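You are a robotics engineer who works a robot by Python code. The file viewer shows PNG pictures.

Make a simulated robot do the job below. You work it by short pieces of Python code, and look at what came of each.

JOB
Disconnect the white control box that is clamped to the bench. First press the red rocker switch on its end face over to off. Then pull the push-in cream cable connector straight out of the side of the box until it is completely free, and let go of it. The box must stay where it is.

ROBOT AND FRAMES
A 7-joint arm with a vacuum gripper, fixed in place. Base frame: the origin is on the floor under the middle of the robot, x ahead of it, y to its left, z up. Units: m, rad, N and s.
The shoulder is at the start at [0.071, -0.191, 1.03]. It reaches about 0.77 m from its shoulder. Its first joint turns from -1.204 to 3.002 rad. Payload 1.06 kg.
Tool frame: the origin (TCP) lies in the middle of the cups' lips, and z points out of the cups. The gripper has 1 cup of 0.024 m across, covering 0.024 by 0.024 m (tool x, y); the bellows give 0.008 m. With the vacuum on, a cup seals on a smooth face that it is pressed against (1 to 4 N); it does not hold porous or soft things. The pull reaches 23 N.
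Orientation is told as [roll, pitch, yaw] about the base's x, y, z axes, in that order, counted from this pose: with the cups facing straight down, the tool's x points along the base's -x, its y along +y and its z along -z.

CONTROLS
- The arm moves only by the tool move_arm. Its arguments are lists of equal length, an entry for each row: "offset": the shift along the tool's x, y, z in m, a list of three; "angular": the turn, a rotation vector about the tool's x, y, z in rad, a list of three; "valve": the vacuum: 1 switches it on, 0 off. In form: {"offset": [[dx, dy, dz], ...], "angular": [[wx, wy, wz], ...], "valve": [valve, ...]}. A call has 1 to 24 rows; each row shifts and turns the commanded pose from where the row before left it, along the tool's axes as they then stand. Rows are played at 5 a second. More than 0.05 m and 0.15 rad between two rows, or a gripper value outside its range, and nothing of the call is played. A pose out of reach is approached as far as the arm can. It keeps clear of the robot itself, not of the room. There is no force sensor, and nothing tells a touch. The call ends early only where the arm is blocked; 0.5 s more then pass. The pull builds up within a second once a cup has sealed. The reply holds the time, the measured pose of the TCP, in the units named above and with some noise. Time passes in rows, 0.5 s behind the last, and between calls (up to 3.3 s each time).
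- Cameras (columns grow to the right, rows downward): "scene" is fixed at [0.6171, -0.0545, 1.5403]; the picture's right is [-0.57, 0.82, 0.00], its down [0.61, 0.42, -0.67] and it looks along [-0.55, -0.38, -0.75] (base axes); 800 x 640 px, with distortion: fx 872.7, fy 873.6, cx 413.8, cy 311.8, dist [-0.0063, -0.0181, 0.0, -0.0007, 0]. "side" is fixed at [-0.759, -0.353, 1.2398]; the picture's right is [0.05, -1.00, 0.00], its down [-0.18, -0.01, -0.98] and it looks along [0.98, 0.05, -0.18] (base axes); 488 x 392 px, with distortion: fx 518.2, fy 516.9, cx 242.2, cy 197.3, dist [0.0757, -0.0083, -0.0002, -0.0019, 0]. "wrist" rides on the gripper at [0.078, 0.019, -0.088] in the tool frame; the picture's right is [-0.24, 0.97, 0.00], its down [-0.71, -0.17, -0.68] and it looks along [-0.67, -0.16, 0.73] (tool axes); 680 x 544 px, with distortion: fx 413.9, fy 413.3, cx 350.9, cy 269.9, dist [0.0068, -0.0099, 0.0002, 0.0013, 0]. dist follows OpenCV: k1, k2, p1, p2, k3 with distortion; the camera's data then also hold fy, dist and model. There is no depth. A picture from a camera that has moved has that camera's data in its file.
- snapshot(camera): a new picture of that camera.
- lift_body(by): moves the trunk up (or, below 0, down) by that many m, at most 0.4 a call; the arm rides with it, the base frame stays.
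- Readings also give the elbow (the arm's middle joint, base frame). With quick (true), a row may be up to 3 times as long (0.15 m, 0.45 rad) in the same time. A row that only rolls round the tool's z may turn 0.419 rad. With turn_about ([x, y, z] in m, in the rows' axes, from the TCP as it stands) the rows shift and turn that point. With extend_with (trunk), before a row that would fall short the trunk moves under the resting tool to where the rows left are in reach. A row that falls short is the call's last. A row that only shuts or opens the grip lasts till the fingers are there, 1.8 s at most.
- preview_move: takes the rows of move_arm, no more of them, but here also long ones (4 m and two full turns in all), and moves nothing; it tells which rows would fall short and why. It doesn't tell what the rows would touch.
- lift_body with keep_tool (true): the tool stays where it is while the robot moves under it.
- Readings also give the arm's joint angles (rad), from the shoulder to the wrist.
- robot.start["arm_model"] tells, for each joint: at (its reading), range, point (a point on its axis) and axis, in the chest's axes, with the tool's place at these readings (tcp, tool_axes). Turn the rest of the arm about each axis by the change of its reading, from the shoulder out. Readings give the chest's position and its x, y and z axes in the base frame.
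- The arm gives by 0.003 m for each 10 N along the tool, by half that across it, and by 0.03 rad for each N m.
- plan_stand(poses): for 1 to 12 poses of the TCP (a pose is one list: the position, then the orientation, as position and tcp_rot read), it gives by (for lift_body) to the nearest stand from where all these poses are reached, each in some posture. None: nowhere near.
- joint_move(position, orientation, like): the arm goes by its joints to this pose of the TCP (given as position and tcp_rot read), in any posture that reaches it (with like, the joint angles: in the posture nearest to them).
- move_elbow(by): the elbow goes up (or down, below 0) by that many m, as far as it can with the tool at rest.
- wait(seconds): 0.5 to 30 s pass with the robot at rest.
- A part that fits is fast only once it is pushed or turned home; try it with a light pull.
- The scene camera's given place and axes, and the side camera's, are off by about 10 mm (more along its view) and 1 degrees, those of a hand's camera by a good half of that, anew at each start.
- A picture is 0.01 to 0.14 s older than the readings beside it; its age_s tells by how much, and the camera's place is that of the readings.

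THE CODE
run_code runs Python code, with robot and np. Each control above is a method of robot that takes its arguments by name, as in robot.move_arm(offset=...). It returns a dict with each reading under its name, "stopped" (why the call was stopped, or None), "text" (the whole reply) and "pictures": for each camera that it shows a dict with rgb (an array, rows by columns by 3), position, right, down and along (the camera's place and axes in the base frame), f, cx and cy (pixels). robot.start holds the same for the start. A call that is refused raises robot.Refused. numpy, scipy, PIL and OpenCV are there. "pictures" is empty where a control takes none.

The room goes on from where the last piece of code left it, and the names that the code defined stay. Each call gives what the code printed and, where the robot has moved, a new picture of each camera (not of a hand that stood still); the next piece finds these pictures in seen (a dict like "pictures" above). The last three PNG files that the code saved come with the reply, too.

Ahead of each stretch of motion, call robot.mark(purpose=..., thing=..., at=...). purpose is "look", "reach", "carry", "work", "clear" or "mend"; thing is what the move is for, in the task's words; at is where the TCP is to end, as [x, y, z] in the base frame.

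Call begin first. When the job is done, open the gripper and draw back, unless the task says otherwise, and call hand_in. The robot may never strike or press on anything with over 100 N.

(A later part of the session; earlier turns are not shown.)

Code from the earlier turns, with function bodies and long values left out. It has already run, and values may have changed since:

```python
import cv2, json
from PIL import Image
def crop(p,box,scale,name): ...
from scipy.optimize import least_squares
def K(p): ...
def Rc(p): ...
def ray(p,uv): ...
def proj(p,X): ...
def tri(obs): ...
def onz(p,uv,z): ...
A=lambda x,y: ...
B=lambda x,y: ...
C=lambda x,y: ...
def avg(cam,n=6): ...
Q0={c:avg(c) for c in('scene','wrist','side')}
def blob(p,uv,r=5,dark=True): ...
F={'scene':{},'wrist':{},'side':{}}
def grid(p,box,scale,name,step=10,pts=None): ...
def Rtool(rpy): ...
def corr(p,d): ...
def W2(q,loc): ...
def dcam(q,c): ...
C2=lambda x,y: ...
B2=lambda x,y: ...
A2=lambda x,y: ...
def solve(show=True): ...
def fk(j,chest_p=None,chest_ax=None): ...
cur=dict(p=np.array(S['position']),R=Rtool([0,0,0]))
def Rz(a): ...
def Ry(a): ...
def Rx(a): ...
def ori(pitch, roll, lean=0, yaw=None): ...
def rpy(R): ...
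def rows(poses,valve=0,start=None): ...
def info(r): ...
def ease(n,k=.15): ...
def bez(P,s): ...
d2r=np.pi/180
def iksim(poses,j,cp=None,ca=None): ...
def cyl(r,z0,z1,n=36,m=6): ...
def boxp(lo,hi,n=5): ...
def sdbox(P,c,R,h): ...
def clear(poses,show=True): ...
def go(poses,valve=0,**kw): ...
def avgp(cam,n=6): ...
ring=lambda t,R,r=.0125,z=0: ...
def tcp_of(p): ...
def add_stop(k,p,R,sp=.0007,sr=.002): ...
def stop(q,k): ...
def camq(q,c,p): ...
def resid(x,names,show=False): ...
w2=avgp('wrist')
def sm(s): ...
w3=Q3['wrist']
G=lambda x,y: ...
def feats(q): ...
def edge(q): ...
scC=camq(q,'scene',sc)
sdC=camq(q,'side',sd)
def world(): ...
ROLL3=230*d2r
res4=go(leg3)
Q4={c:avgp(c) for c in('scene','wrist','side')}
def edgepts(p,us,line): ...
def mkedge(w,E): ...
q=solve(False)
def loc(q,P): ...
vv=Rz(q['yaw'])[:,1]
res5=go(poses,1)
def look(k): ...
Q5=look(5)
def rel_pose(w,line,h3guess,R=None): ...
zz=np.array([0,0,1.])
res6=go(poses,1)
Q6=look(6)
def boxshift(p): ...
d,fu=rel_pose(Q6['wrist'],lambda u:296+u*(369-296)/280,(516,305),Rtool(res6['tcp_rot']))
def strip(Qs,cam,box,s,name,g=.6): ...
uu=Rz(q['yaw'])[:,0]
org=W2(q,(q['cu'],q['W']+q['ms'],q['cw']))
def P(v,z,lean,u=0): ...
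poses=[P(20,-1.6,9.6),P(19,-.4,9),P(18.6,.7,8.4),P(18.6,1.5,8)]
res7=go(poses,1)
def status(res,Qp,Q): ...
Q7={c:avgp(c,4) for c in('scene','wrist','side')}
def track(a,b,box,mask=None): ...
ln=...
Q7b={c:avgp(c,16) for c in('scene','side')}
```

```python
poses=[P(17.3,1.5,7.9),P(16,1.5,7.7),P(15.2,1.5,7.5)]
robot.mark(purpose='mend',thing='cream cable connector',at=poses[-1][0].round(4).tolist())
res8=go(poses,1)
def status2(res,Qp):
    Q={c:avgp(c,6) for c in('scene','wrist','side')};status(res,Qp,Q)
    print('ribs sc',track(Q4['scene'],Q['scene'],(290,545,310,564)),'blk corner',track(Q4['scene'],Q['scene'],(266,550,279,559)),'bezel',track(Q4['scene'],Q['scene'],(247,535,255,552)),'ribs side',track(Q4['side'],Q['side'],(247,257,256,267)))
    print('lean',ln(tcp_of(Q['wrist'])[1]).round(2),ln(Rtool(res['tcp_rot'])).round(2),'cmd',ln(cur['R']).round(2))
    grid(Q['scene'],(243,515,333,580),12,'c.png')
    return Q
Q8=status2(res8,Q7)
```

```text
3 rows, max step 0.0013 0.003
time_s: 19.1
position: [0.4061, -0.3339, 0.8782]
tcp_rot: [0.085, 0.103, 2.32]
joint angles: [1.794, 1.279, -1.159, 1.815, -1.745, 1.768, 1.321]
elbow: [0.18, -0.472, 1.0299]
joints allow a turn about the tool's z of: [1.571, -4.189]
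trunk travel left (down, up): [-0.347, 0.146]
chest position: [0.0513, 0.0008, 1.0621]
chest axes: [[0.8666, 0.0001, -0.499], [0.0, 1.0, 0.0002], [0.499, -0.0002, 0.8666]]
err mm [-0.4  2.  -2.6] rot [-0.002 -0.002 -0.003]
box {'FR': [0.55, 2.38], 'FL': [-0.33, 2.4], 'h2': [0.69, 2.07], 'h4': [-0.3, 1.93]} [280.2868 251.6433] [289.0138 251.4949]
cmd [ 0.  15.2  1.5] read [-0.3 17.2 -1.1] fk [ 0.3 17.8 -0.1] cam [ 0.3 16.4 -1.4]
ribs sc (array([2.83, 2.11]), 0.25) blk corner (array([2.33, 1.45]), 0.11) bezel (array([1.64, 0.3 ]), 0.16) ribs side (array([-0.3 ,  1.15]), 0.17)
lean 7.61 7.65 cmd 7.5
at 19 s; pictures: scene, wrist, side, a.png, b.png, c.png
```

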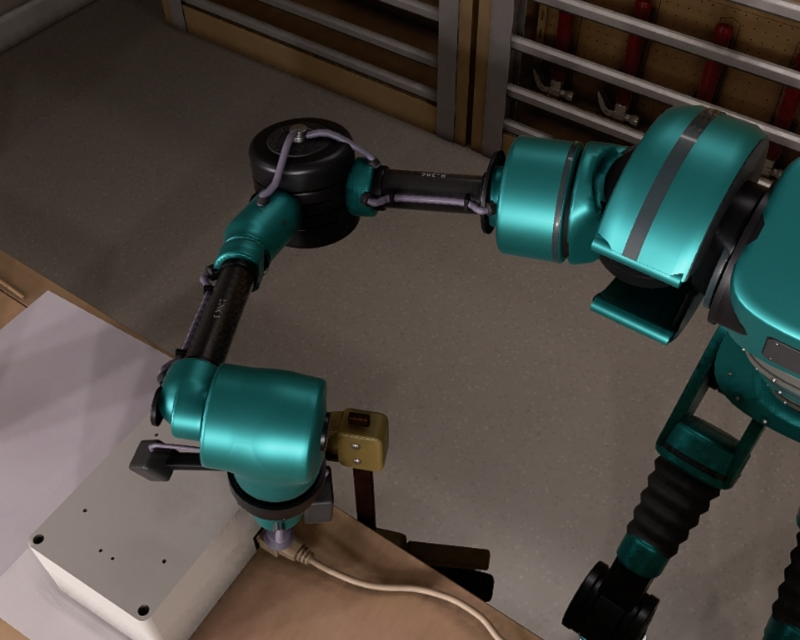

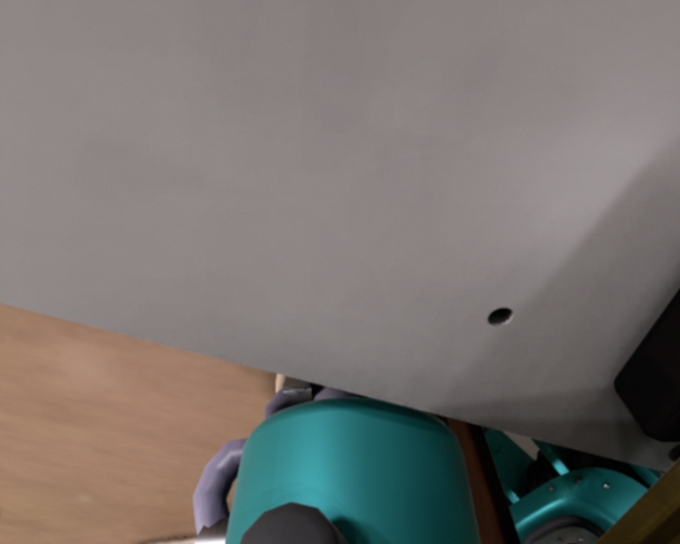

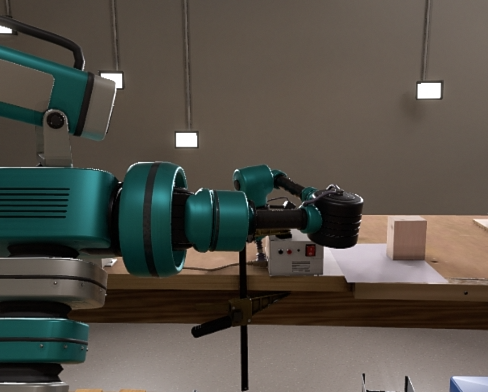

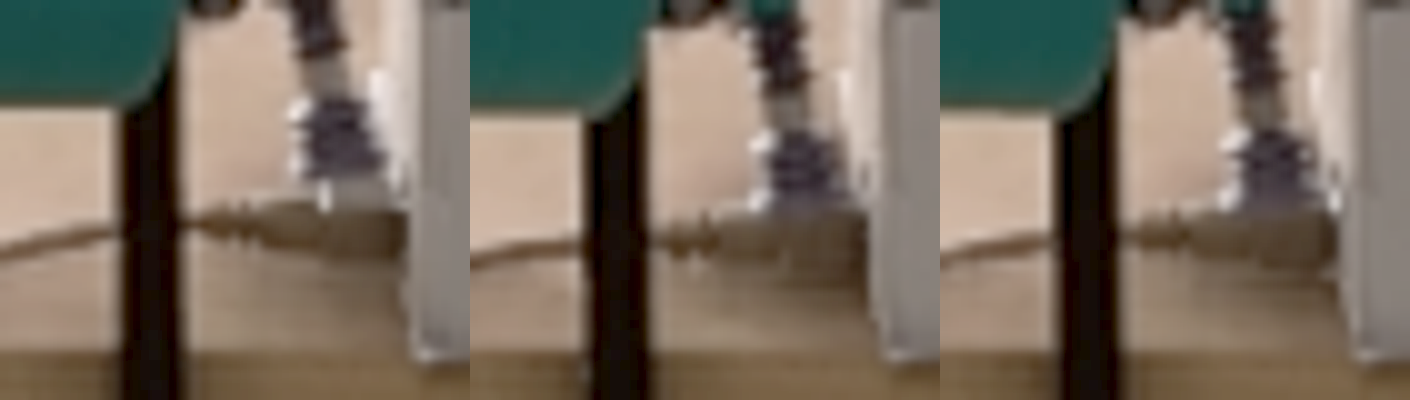

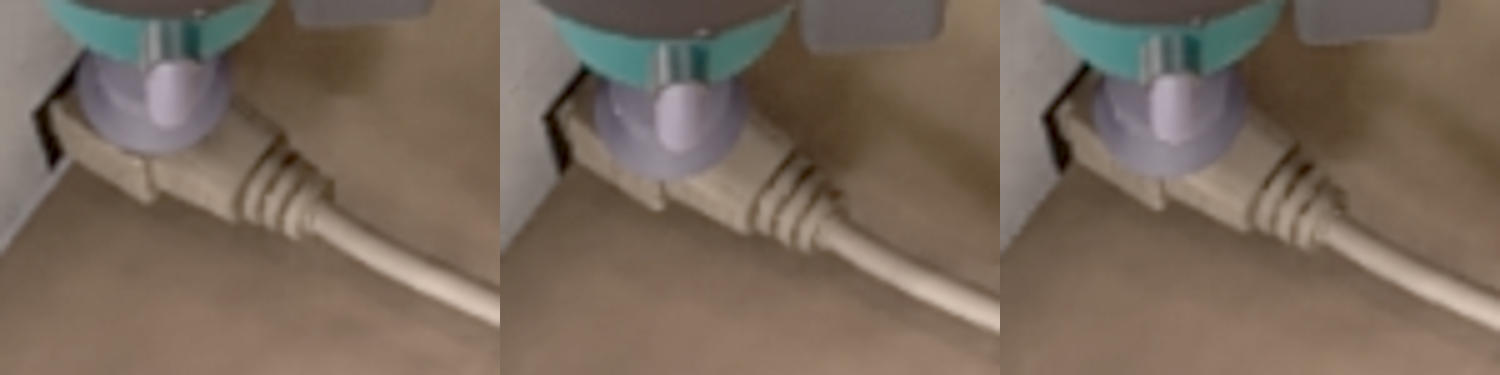

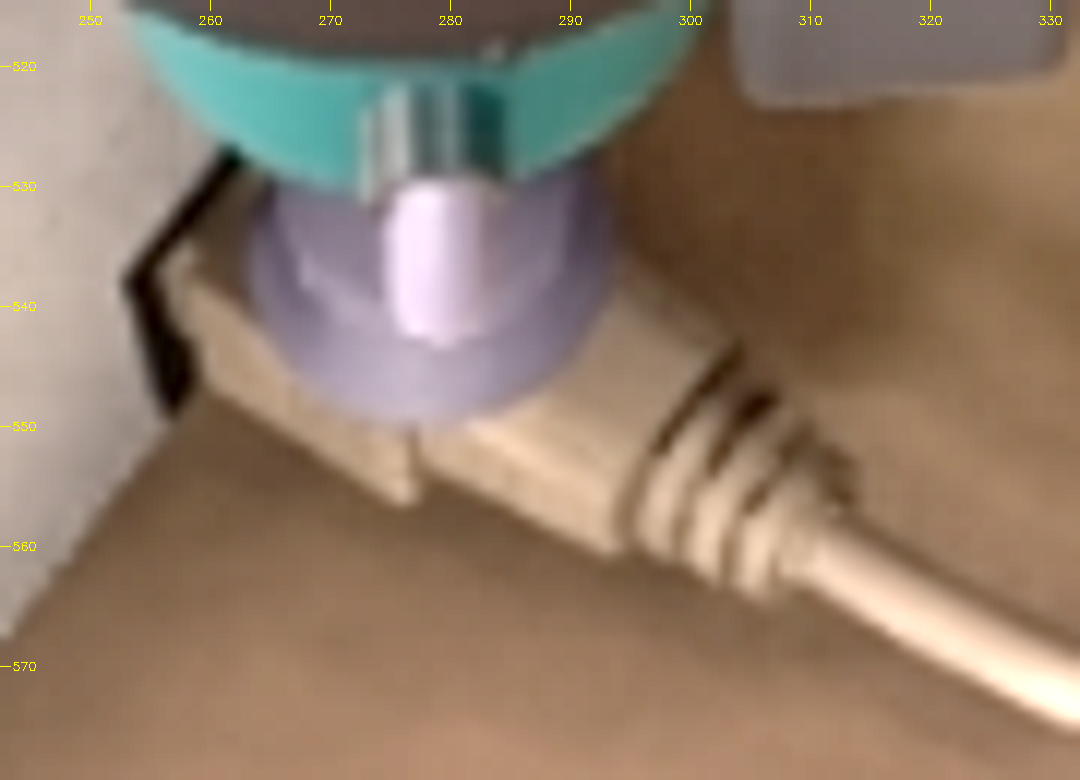

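```python
def rel2(w,guess):
    t,R=tcp_of(w)
    im=w['rgb'].astype(float);sig=im[...,0]-im[...,2]
    def find(u):
        col=cv2.GaussianBlur(sig,(0,0),2)[200:520,u];return 200+np.argmax(np.gradient(col))
    a,b=find(20),find(180);line=lambda u:a+(b-a)*(u-20)/160
    keep=cur['p'].copy();cur['p']=t
    d,fu=rel_pose(w,line,guess,R);cur['p']=keep
    p=t+d;edge_=p-R[:,2]*.054
    return loc(q,p).round(2),'body edge gap',(loc(q,edge_)[1]-20.5*np.cos(np.radians(ln(R)))).round(2),ln(R).round(2),np.abs(fu).max().round(1)
for Qx,g in((Q4,(488,265)),(Q5,(508,305)),(Q6,(516,305)),(Q7,(506,314)),(Q8,(500,316))): print(rel2(Qx['wrist'],g))
for Qx in(Q0,Q4,Q5,Q6,Q7,Q8):
    g=Qx['side']['rgb'].astype(float).mean(2)
    print(g[256:273,262:266].mean(1).round(0).astype(int),g[257:269,249:253].mean(1).round(0).astype(int))
for Qx in(Q0,Q4,Q5,Q6,Q7,Q8):
    g=cv2.GaussianBlur(Qx['side']['rgb'].astype(float).mean(2),(0,0),.5)
    out=[]
    for u in(228,232,236,247,250):
        c=g[254:272,u];bg=np.linspace(c[0],c[-1],len(c));d=np.clip(bg-c,0,None);d=np.clip(d-.4*d.max(),0,None);out.append(254+(d*np.arange(len(c))).sum()/max(d.sum(),1e-9))
    print(np.round(out,2))
```

```text
(array([-0.42, 14.68,  5.74]), 'body edge gap', np.float64(3.72), np.float64(9.84), np.float64(0.1))
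(array([ 0.09, 14.07, -2.38]), 'body edge gap', np.float64(3.16), np.float64(9.9), np.float64(0.1))
(array([-0.75, 15.02, -4.26]), 'body edge gap', np.float64(4.46), np.float64(10.25), np.float64(0.3))
(array([-0.9 , 15.52, -3.28]), 'body edge gap', np.float64(3.11), np.float64(8.38), np.float64(0.4))
(array([-0.98, 15.47, -2.28]), 'body edge gap', np.float64(2.3), np.float64(7.61), np.float64(0.4))
[100 100 104 108  87  33  26  26  24  24  36  46  45  47  48  54  58] [131 130 132  90  43  24  34  73  88  88  91  90]
[29 48 69 70 57 34 28 27 26 25 37 46 46 47 48 53 58] [127 126 128  90  47  27  33  73  87  86  90  88]
[32 34 37 34 41 37 30 26 26 27 24 28 25 36 38 46 54] [126 124 122 122  90  49  25  18  52  72  78  80]
[36 40 48 34 35 32 28 25 24 25 23 25 23 37 39 47 57] [125 121 117 118 110  71  43  26  34  52  58  65]
[39 37 40 33 40 31 28 26 25 27 24 25 24 35 38 46 56] [125 121 117 120 102  62  36  24  41  71  71  69]
[34 44 47 35 41 34 28 26 25 25 23 30 28 39 40 47 55] [125 123 121 126  83  47  28  29  58  74  78  80]
[265.21 264.03 263.35 261.8  262.1 ]
[265.22 264.1  263.38 261.82 262.14]
[265.98 264.94 264.44 263.4  263.4 ]
[266.6  265.87 264.81 264.22 264.26]
[265.99 265.02 264.49 263.78 263.59]
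[265.78 264.63 264.19 263.24 263.31]
at 19 s; pictures: none, as the robot has not moved
```

```python
poses=[P(16.6,.6,7),P(18,0,6.3),P(19.2,-.2,5.6),P(20.2,-.1,5.0)]
robot.mark(purpose='work',thing='cream cable connector',at=poses[-1][0].round(4).tolist())
res9=go(poses,1)
Q9=status2(res9,Q8)
def findh3(w):
    g=cv2.GaussianBlur(w['rgb'].astype(float).mean(2),(0,0),3)[150:370,380:590];v,u=np.unravel_index(np.argmin(g-cv2.GaussianBlur(g,(0,0),12)),g.shape);return (u+380,v+150)
print(rel2(Q9['wrist'],findh3(Q9['wrist'])))
```

```text
4 rows, max step 0.0017 0.012
time_s: 20.2
position: [0.4062, -0.3336, 0.8784]
tcp_rot: [0.053, 0.074, 2.318]
joint angles: [1.782, 1.292, -1.15, 1.803, -1.712, 1.744, 1.304]
elbow: [0.1762, -0.4718, 1.029]
joints allow a turn about the tool's z of: [1.571, -4.189]
trunk travel left (down, up): [-0.347, 0.146]
chest position: [0.0501, -0.0013, 1.0614]
chest axes: [[0.8667, 0.0004, -0.4988], [0.0, 1.0, 0.0009], [0.4988, -0.0008, 0.8667]]
err mm [-0.  -2.7 -0.8] rot [-0.003 -0.007 -0.002]
box {'FR': [0.73, 2.74], 'FL': [-0.26, 2.81], 'h2': [0.85, 2.42], 'h4': [-0.01, 2.25]} [280.2323 251.6276] [288.8136 251.5597]
cmd [ 0.  20.2 -0.1] read [-0.2 17.5 -0.9] fk [-1.2 15.9 -0.9] cam [ 0.4 16.9 -1.2]
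ribs sc (array([2.88, 2.43]), 0.28) blk corner (array([2.18, 1.74]), 0.11) bezel (array([1.82, 0.69]), 0.18) ribs side (array([-0.33,  1.11]), 0.19)
lean 5.14 5.2 cmd 5.0
(array([-1.28, 16.  , -2.36]), 'body edge gap', np.float64(0.41), np.float64(5.14), np.float64(0.5))
at 20 s; pictures: scene, wrist, side, a.png, b.png, c.png
```

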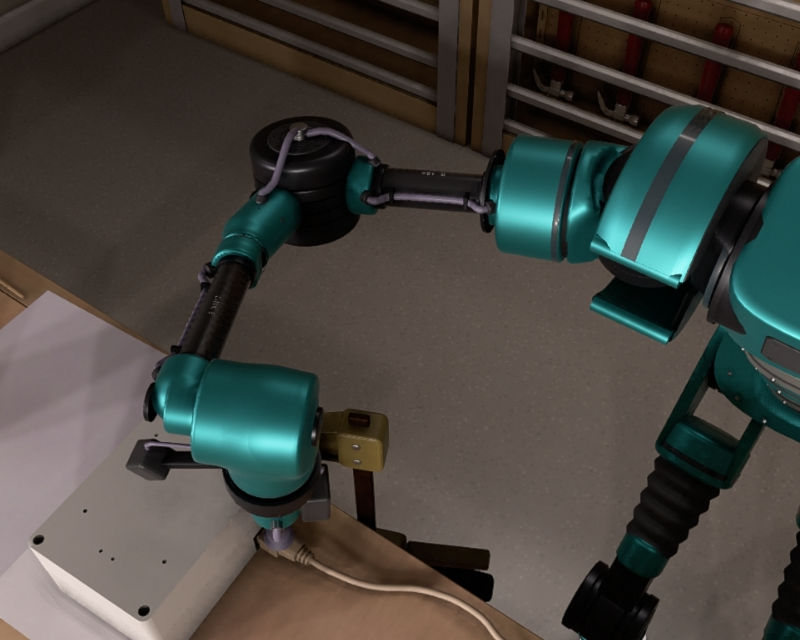

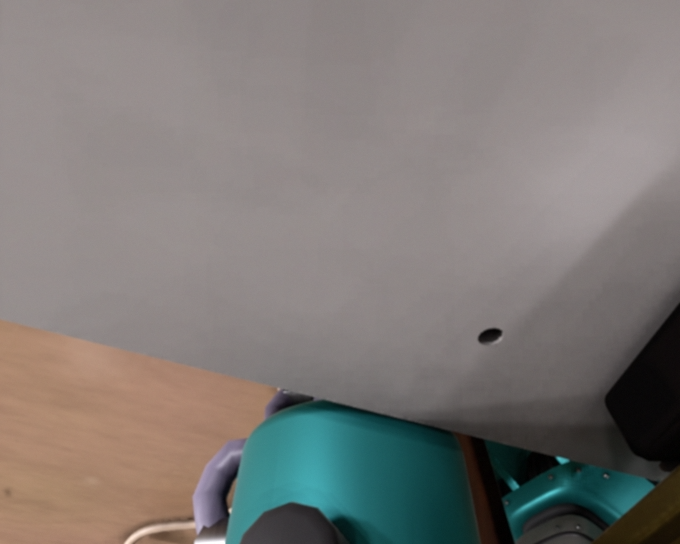

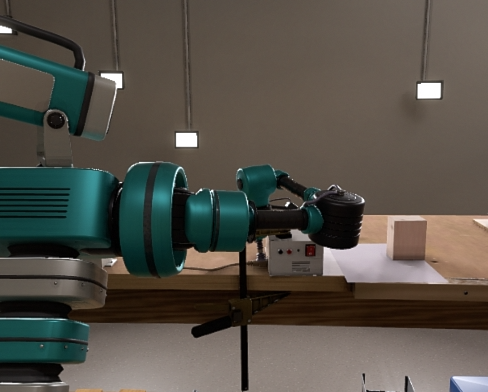

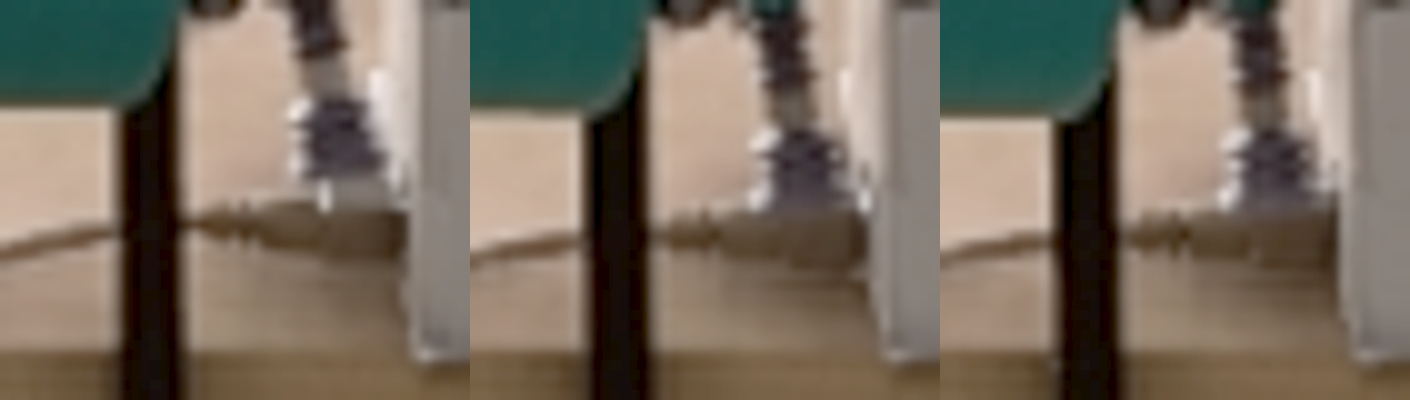

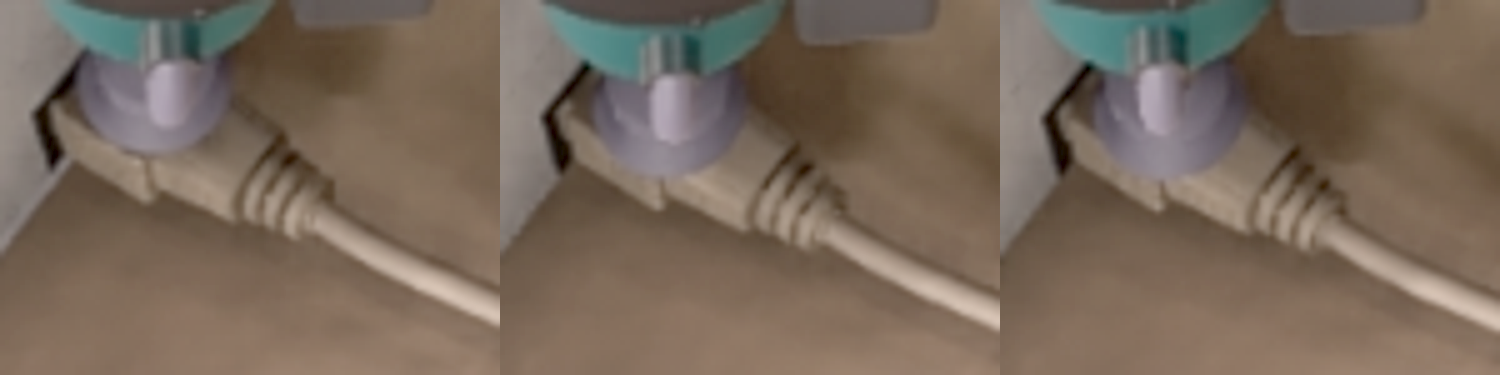

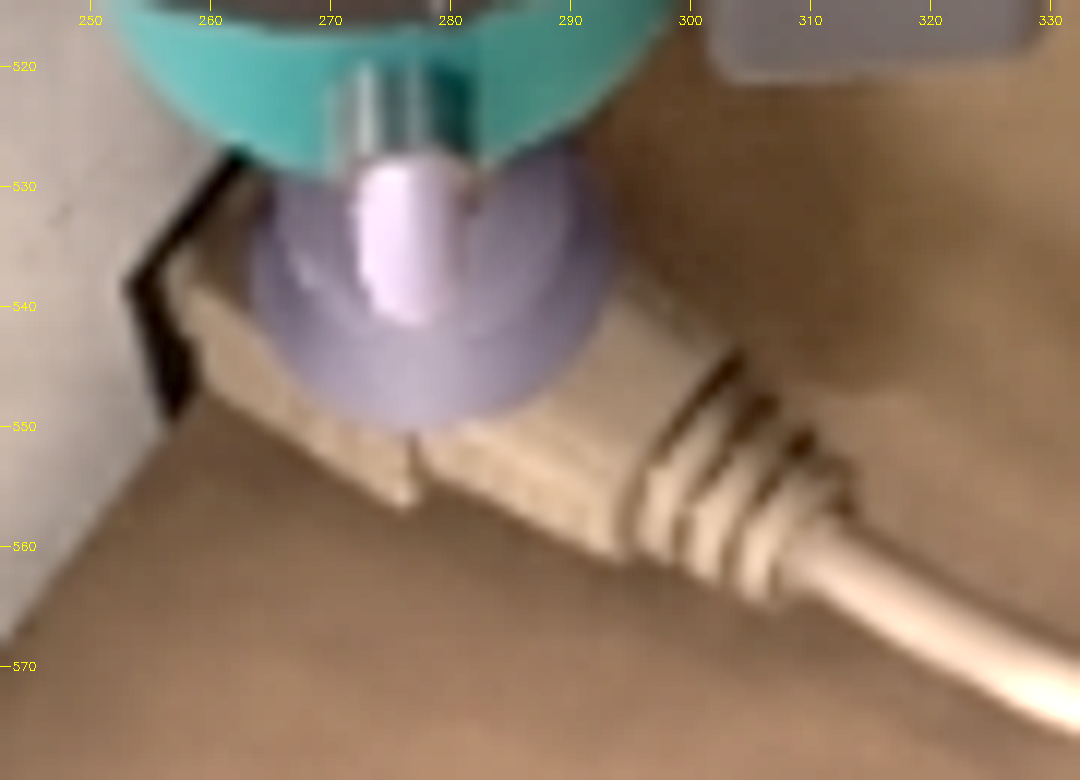

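```python
X0=org+vv*.015
for nm,dv in(('u',uu),('v',vv),('z',zz)): print(nm,(proj(scC,X0+dv*.001)-proj(scC,X0))[0].round(2),(proj(sdC,X0+dv*.001)-proj(sdC,X0))[0].round(2))
Q9b={c:avgp(c,20) for c in('scene','side')}
def big(p,box,s,g=.7,lim=None):
    a=cv2.resize(p['rgb'][box[1]:box[3],box[0]:box[2]].astype(np.float32),None,fx=s,fy=s,interpolation=cv2.INTER_CUBIC)
    a=(255*np.clip(a/(lim or np.percentile(a,99)),0,1)**g).astype(np.uint8)
    for x in range((box[0]//5+1)*5,box[2],5):
        for y in range((box[1]//5+1)*5,box[3],5): cv2.circle(a,(int((x-box[0]+.5)*s),int((y-box[1]+.5)*s)),1,(0,255,0),-1)
    return a
Image.fromarray(np.concatenate([big(p,(248,526,283,562),18,1,150) for p in(Q4['scene'],Q9b['scene'])],1)).save('a.png')
Image.fromarray(np.concatenate([big(p,(244,250,272,274),22,1,90) for p in(Q4['side'],Q9b['side'])],1)).save('b.png')
Image.fromarray(np.concatenate([big(p,(244,250,272,274),22,1,90) for p in(Q5['side'],Q6['side'])],1)).save('c.png')
```

```text
u [-0.75  0.95] [-0.02 -0.13]
v [0.97 0.59] [-0.43  0.  ]
z [-0.15 -0.57] [-0.   -0.41]
at 20 s; pictures: a.png, b.png, c.png
```

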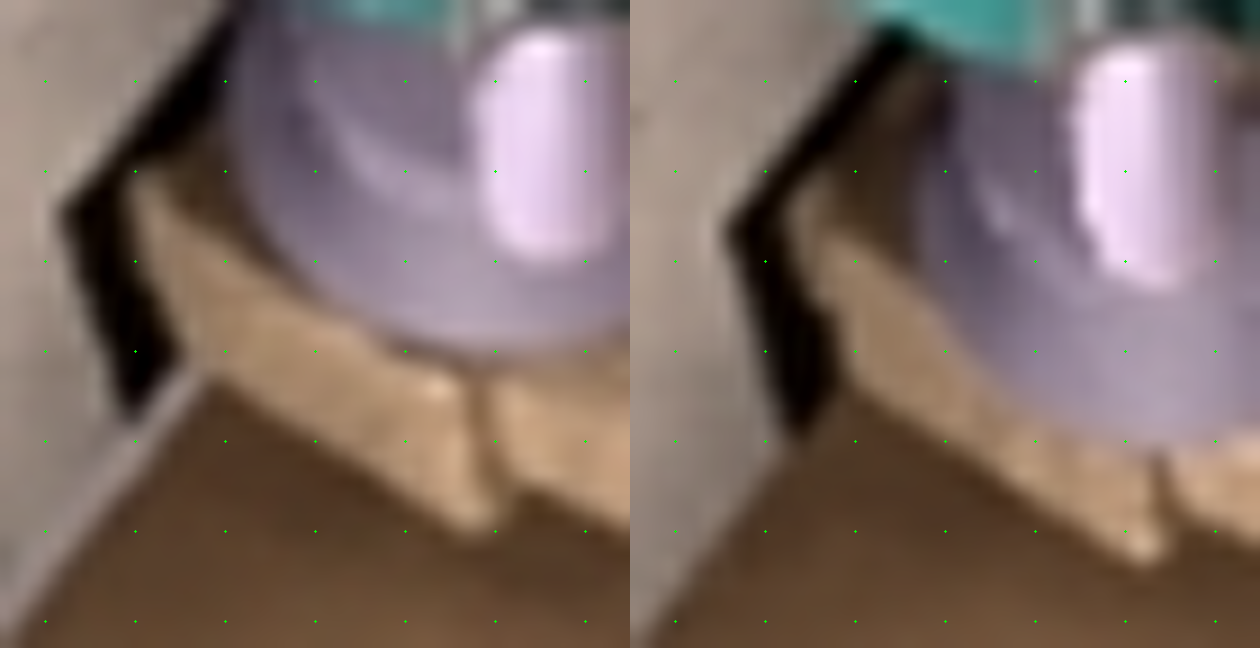

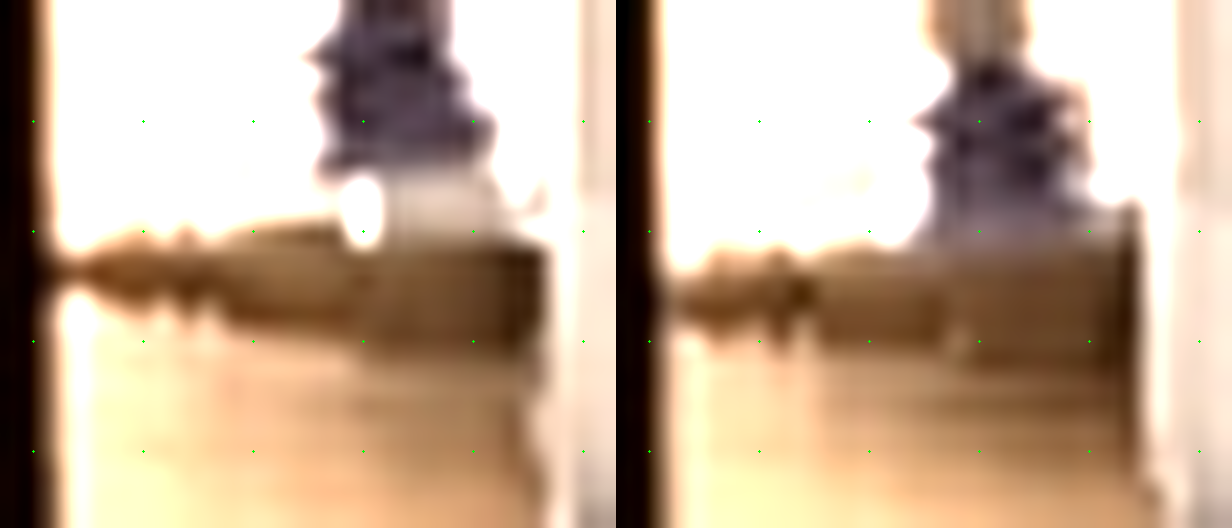

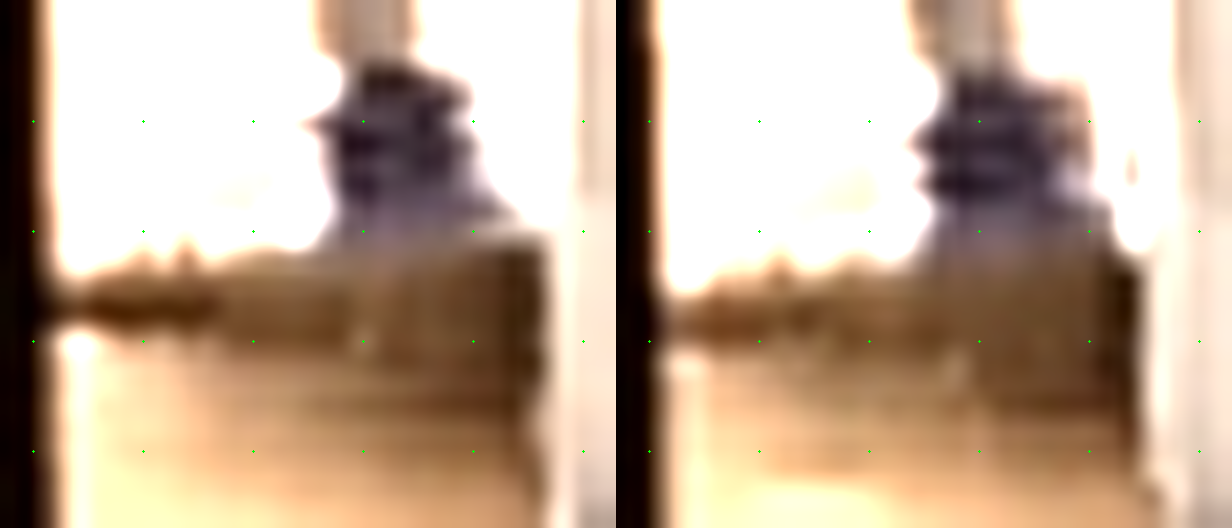

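```python
def panel(ps,box,s,name,ncol,g=.6,lim=160):
    ims=[big(p,box,s,g,lim) for p in ps]
    while len(ims)%ncol: ims.append(np.zeros_like(ims[0]))
    Image.fromarray(np.concatenate([np.concatenate(ims[i:i+ncol],1) for i in range(0,len(ims),ncol)],0)).save(name)
panel([w3,w2,Q4['wrist'],Q5['wrist'],Q6['wrist'],Q7['wrist']],(280,310,410,410),4,'a.png',3)
panel([Qx['side'] for Qx in(Q4,Q5,Q6,Q7,Q8,Q9)],(248,230,272,272),11,'b.png',6,1,190)
```

```text
at 20 s; pictures: a.png, b.png
```

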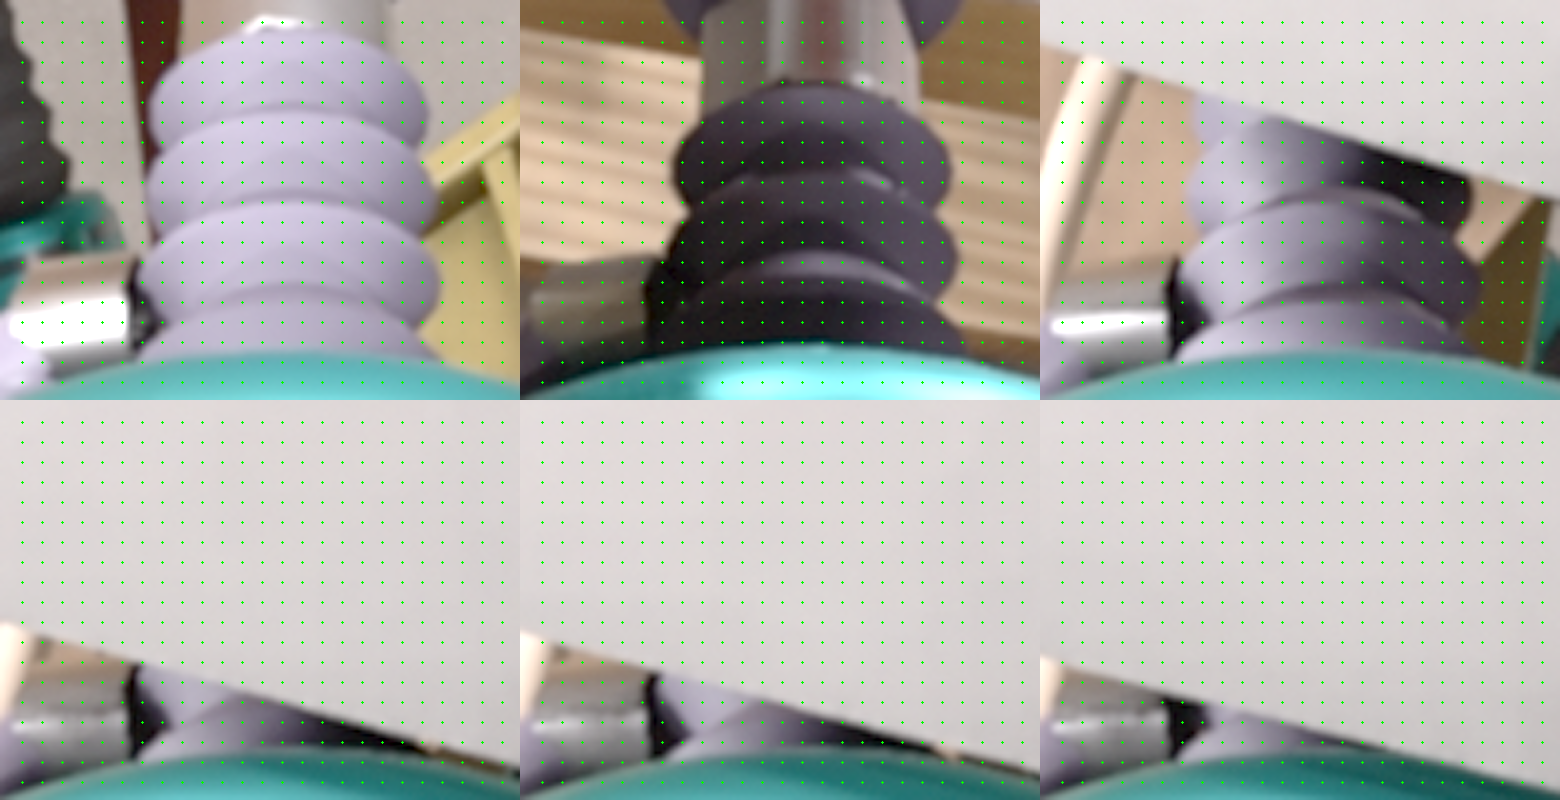

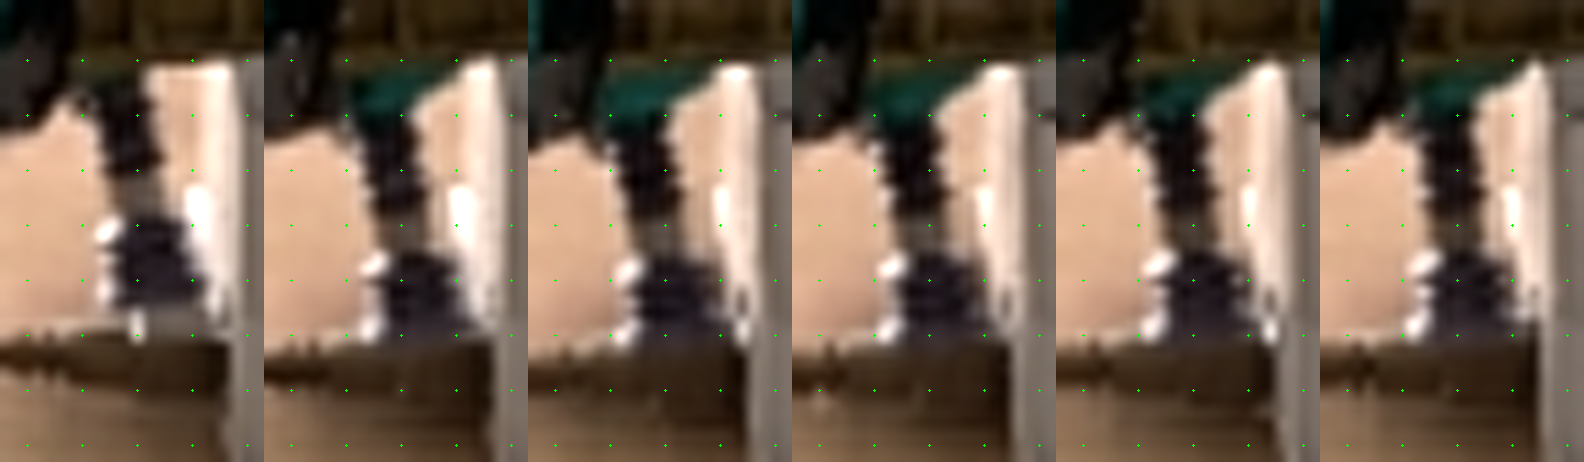

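```python
Qn={c:avgp(c,6) for c in('scene','wrist')}
for p in(Q9['scene'],Q9b['scene'],Qn['scene']): print({k:v for k,v in boxshift(p).items() if k in('FR','FL','h2','h4')},track(Q4['scene'],p,(290,545,310,564)))
print(loc(q,tcp_of(Qn['wrist'])[0]),loc(q,tcp_of(Q9['wrist'])[0]),rel2(Qn['wrist'],findh3(Qn['wrist'])))
s=robot.snapshot(camera='scene');print(s.keys(),s['text'],{k:v for k,v in s['pictures']['scene'].items() if k!='rgb'})
# clamp shift
print('clamp head',track(Q0['scene'],Qn['scene'],(345,408,388,470)),'bar',track(Q0['scene'],Qn['scene'],(350,475,378,515)),'handle',track(Q0['scene'],Qn['scene'],(440,540,500,600)),'paper',track(Q0['scene'],Qn['scene'],(20,280,90,330)))
print('side lower jaw',track(Q0['side'],Q9b['side'],(228,295,290,326)),'box',track(Q0['side'],Q9b['side'],(290,258,328,278)))
```

```text
{'FR': [0.73, 2.74], 'FL': [-0.26, 2.81], 'h2': [0.85, 2.42], 'h4': [-0.01, 2.25]} (array([2.88, 2.43]), 0.28)
{'FR': [0.73, 2.74], 'FL': [-0.25, 2.81], 'h2': [0.85, 2.43], 'h4': [-0.02, 2.25]} (array([2.88, 2.43]), 0.28)
{'FR': [0.73, 2.74], 'FL': [-0.25, 2.8], 'h2': [0.85, 2.42], 'h4': [-0.02, 2.25]} (array([2.88, 2.43]), 0.28)
[ 0.3772 16.8869 -1.1804] [ 0.3772 16.8869 -1.1804] (array([-1.27, 15.99, -2.35]), 'body edge gap', np.float64(0.41), np.float64(5.14), np.float64(0.6))
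dict_keys(['stopped', 'text', 'taken', 'pictures']) taken {'position': array([ 0.6171, -0.0545,  1.5403]), 'right': array([-0.5663,  0.8242,  0.    ]), 'down': array([ 0.6145,  0.4222, -0.6665]), 'along': array([-0.5493, -0.3774, -0.7455]), 'f': 872.7, 'cx': 413.8, 'cy': 311.8, 'fy': 873.6, 'dist': array([-0.0063, -0.0181,  0.    , -0.0007,  0.    ]), 'model': 'radial', 'age_s': 0.113}
clamp head (array([1.42, 1.17]), 0.34) bar (array([ 0.59, -0.19]), 0.08) handle (array([-0.27,  0.06]), 0.24) paper (array([-0.  ,  0.01]), 0.01)
side lower jaw (array([0.25, 0.13]), 0.29) box (array([-0.52, -0.14]), 0.2)
at 20 s; pictures: none, as the robot has not moved
```

```python
poses=[P(18.3,-1,5),P(17.2,-1.3,5),P(17.2,-1.3,5),P(17.2,-1.3,5),P(17.2,-1.3,5),P(17.7,1,4.5),P(18.6,3.5,3.7),P(19.2,5,3)]
clear(poses)
robot.mark(purpose='mend',thing='cream cable connector',at=poses[-1][0].round(4).tolist())
res10=go(poses,[1,0,0,0,0,0,0,0])
Q10=status2(res10,Q9)
print(rel2(Q10['wrist'],findh3(Q10['wrist'])))
```

```text
body-box 1.5@1; flange-clamp 1.7@1; cup-box 5.0@1; stalk-box 7.9@1; valve-clamp 8.1@0; hose-box 16.7@1; body-clamp 16.7@7
8 rows, max step 0.0027 0.014
time_s: 22.2
position: [0.4062, -0.3317, 0.8858]
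tcp_rot: [0.036, 0.043, 2.317]
joint angles: [1.784, 1.295, -1.138, 1.791, -1.674, 1.744, 1.292]
elbow: [0.1758, -0.4737, 1.03]
joints allow a turn about the tool's z of: [1.571, -4.189]
trunk travel left (down, up): [-0.347, 0.146]
chest position: [0.051, -0.0003, 1.0619]
chest axes: [[0.8667, 0.0, -0.4988], [0.0, 1.0, 0.0], [0.4988, 0.0, 0.8667]]
err mm [-0.1  0.2  1.5] rot [-0.004 -0.    -0.003]
box {'FR': [0.65, 2.4], 'FL': [-0.31, 2.39], 'h2': [0.89, 2.06], 'h4': [-0.16, 1.97]} [280.2921 251.6477] [289.0305 251.5242]
cmd [-0.  19.2  5. ] read [-0.1 19.4  6.5] fk [-0.3 19.3  5.8] cam [ 0.4 20.7  4.4]
ribs sc (array([2.56, 2.27]), 0.27) blk corner (array([2.08, 1.62]), 0.15) bezel (array([1.59, 0.54]), 0.18) ribs side (array([-0.29,  1.13]), 0.18)
lean 3.14 3.21 cmd 3.0
(array([-1.15, 19.21,  3.83]), 'body edge gap', np.float64(1.7), np.float64(3.14), np.float64(0.6))
at 22 s; pictures: scene, wrist, side, a.png, b.png, c.png
```

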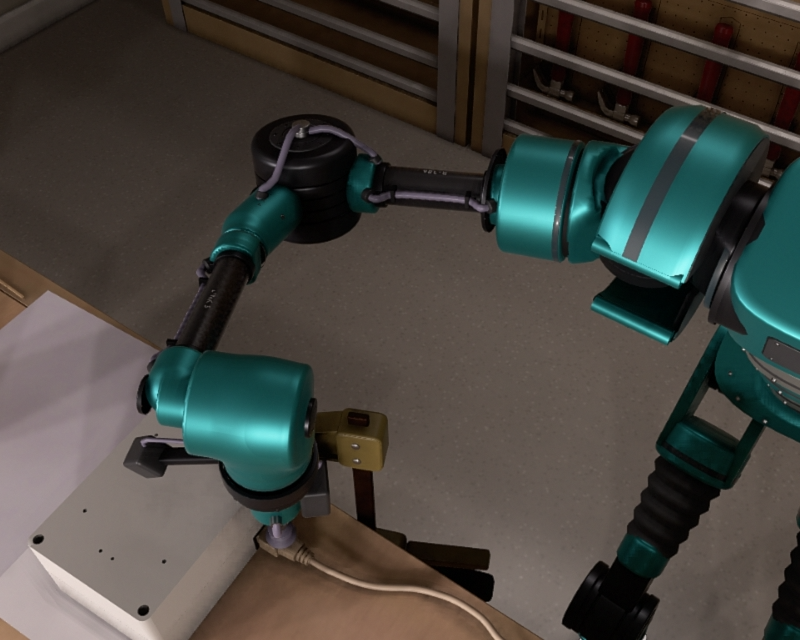

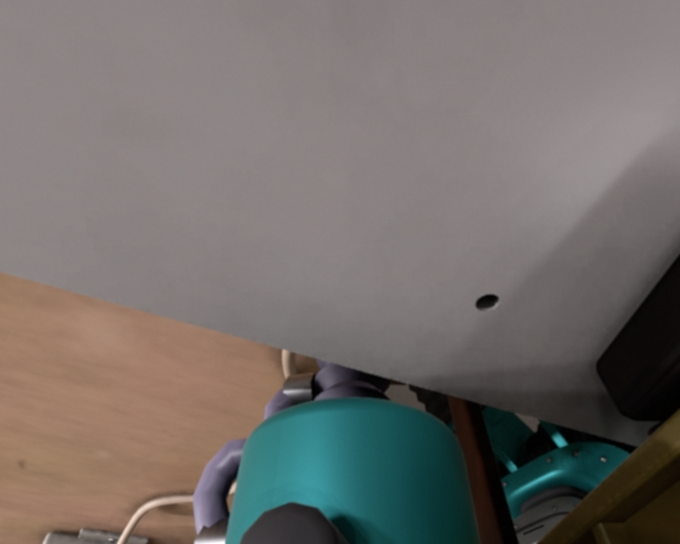

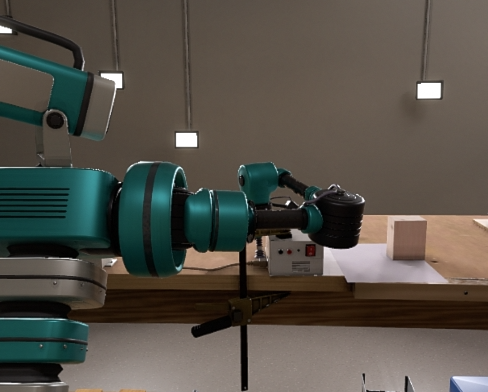

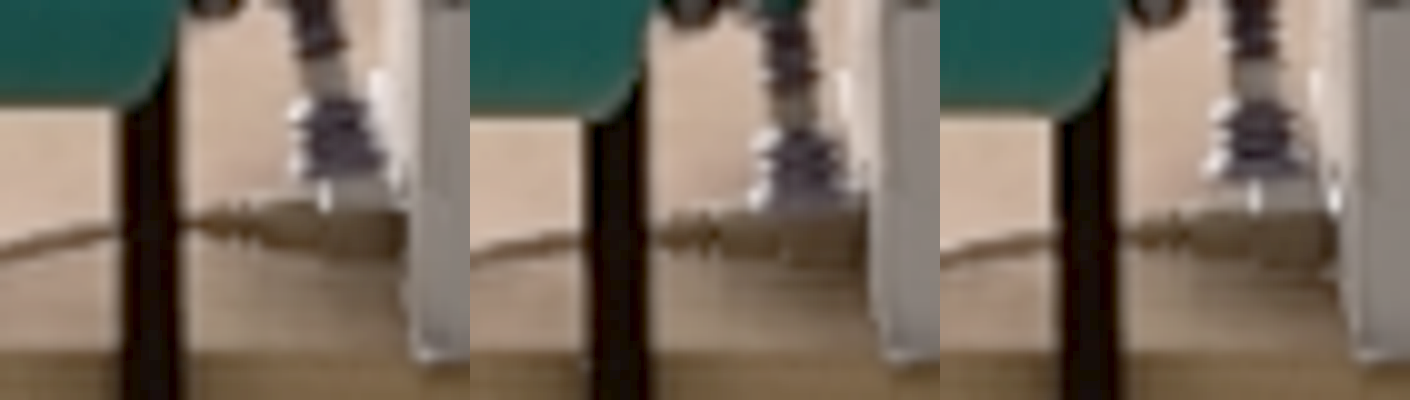

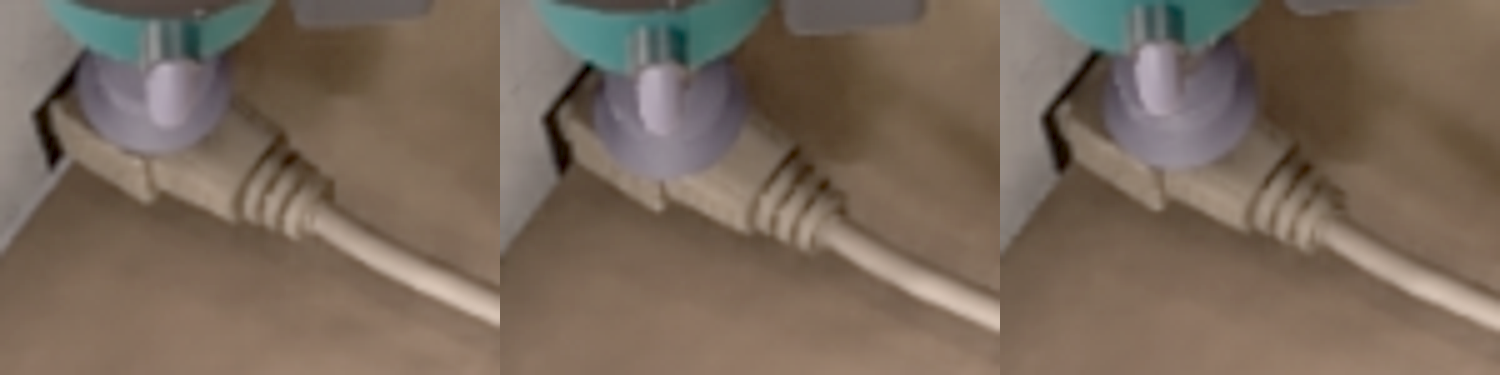

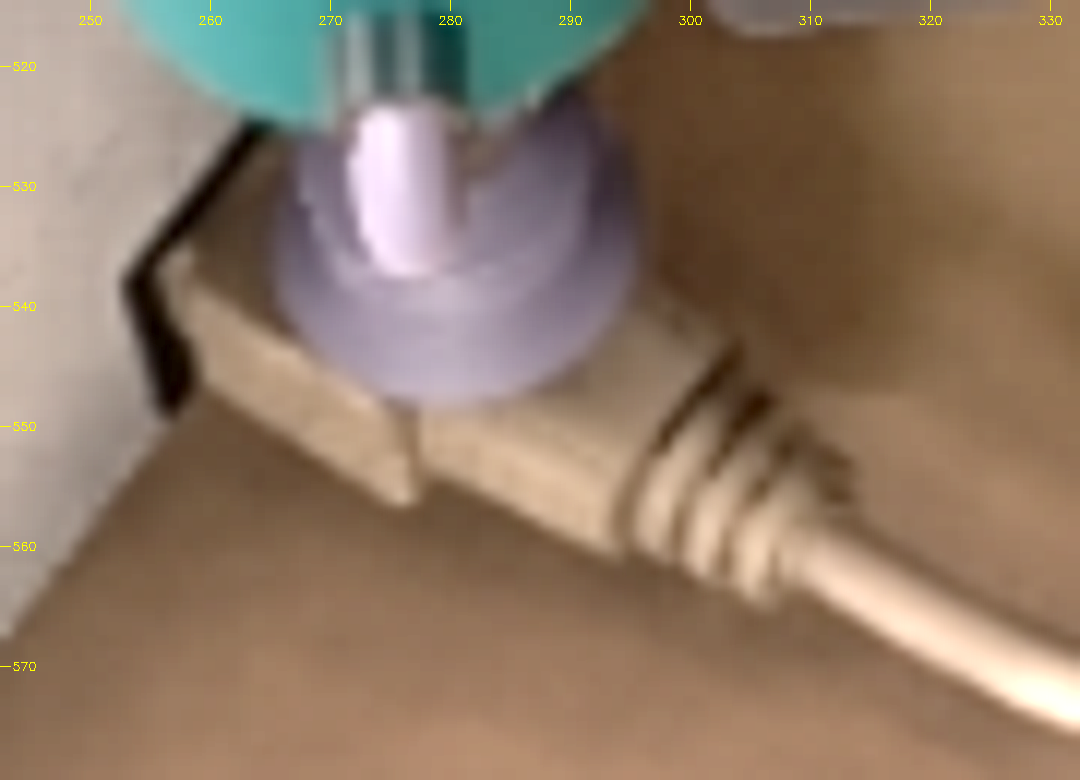

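```python
poses=[P(19.0,2,3),P(18.8,-.5,3),P(18.7,-2.3,3),P(18.6,-3.6,3),P(18.6,-3.6,3),P(18.6,-3.6,3),P(18.6,-3.6,3)]
robot.mark(purpose='mend',thing='cream cable connector',at=poses[-1][0].round(4).tolist())
res11=go(poses,1)
Q11=status2(res11,Q10)
print(rel2(Q11['wrist'],findh3(Q11['wrist'])))
panel([Qx['side'] for Qx in(Q4,Q9,Q10,Q11)],(248,230,272,272),14,'b.png',4,1,190)
```

```text
7 rows, max step 0.003 0.0
time_s: 23.6
position: [0.4065, -0.3318, 0.8777]
tcp_rot: [0.033, 0.047, 2.316]
joint angles: [1.77, 1.295, -1.143, 1.792, -1.686, 1.724, 1.293]
elbow: [0.1712, -0.4737, 1.0297]
joints allow a turn about the tool's z of: [1.571, -4.189]
trunk travel left (down, up): [-0.347, 0.146]
chest position: [0.0508, -0.0002, 1.0619]
chest axes: [[0.8668, -0.0001, -0.4987], [0.0, 1.0, -0.0001], [0.4987, 0.0001, 0.8668]]
err mm [0.2 0.7 2. ] rot [-0.005 -0.005 -0.003]
box {'FR': [0.63, 2.51], 'FL': [-0.2, 2.56], 'h2': [0.8, 2.18], 'h4': [-0.05, 2.21]} [280.1853 251.6112] [288.8437 251.5938]
cmd [-0.  18.6 -3.6] read [ 0.2 19.3 -1.6] fk [ 0.6 19.2 -1. ] cam [ 0.1 21.4 -1.5]
ribs sc (array([2.7 , 2.47]), 0.28) blk corner (array([1.74, 1.47]), 0.15) bezel (array([1.61, 0.68]), 0.18) ribs side (array([-0.32,  1.18]), 0.27)
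lean 3.38 3.28 cmd 3.0
(array([-0.9 , 19.01, -2.88]), 'body edge gap', np.float64(1.73), np.float64(3.38), np.float64(0.6))
at 24 s; pictures: scene, wrist, side, a.png, c.png, b.png
```

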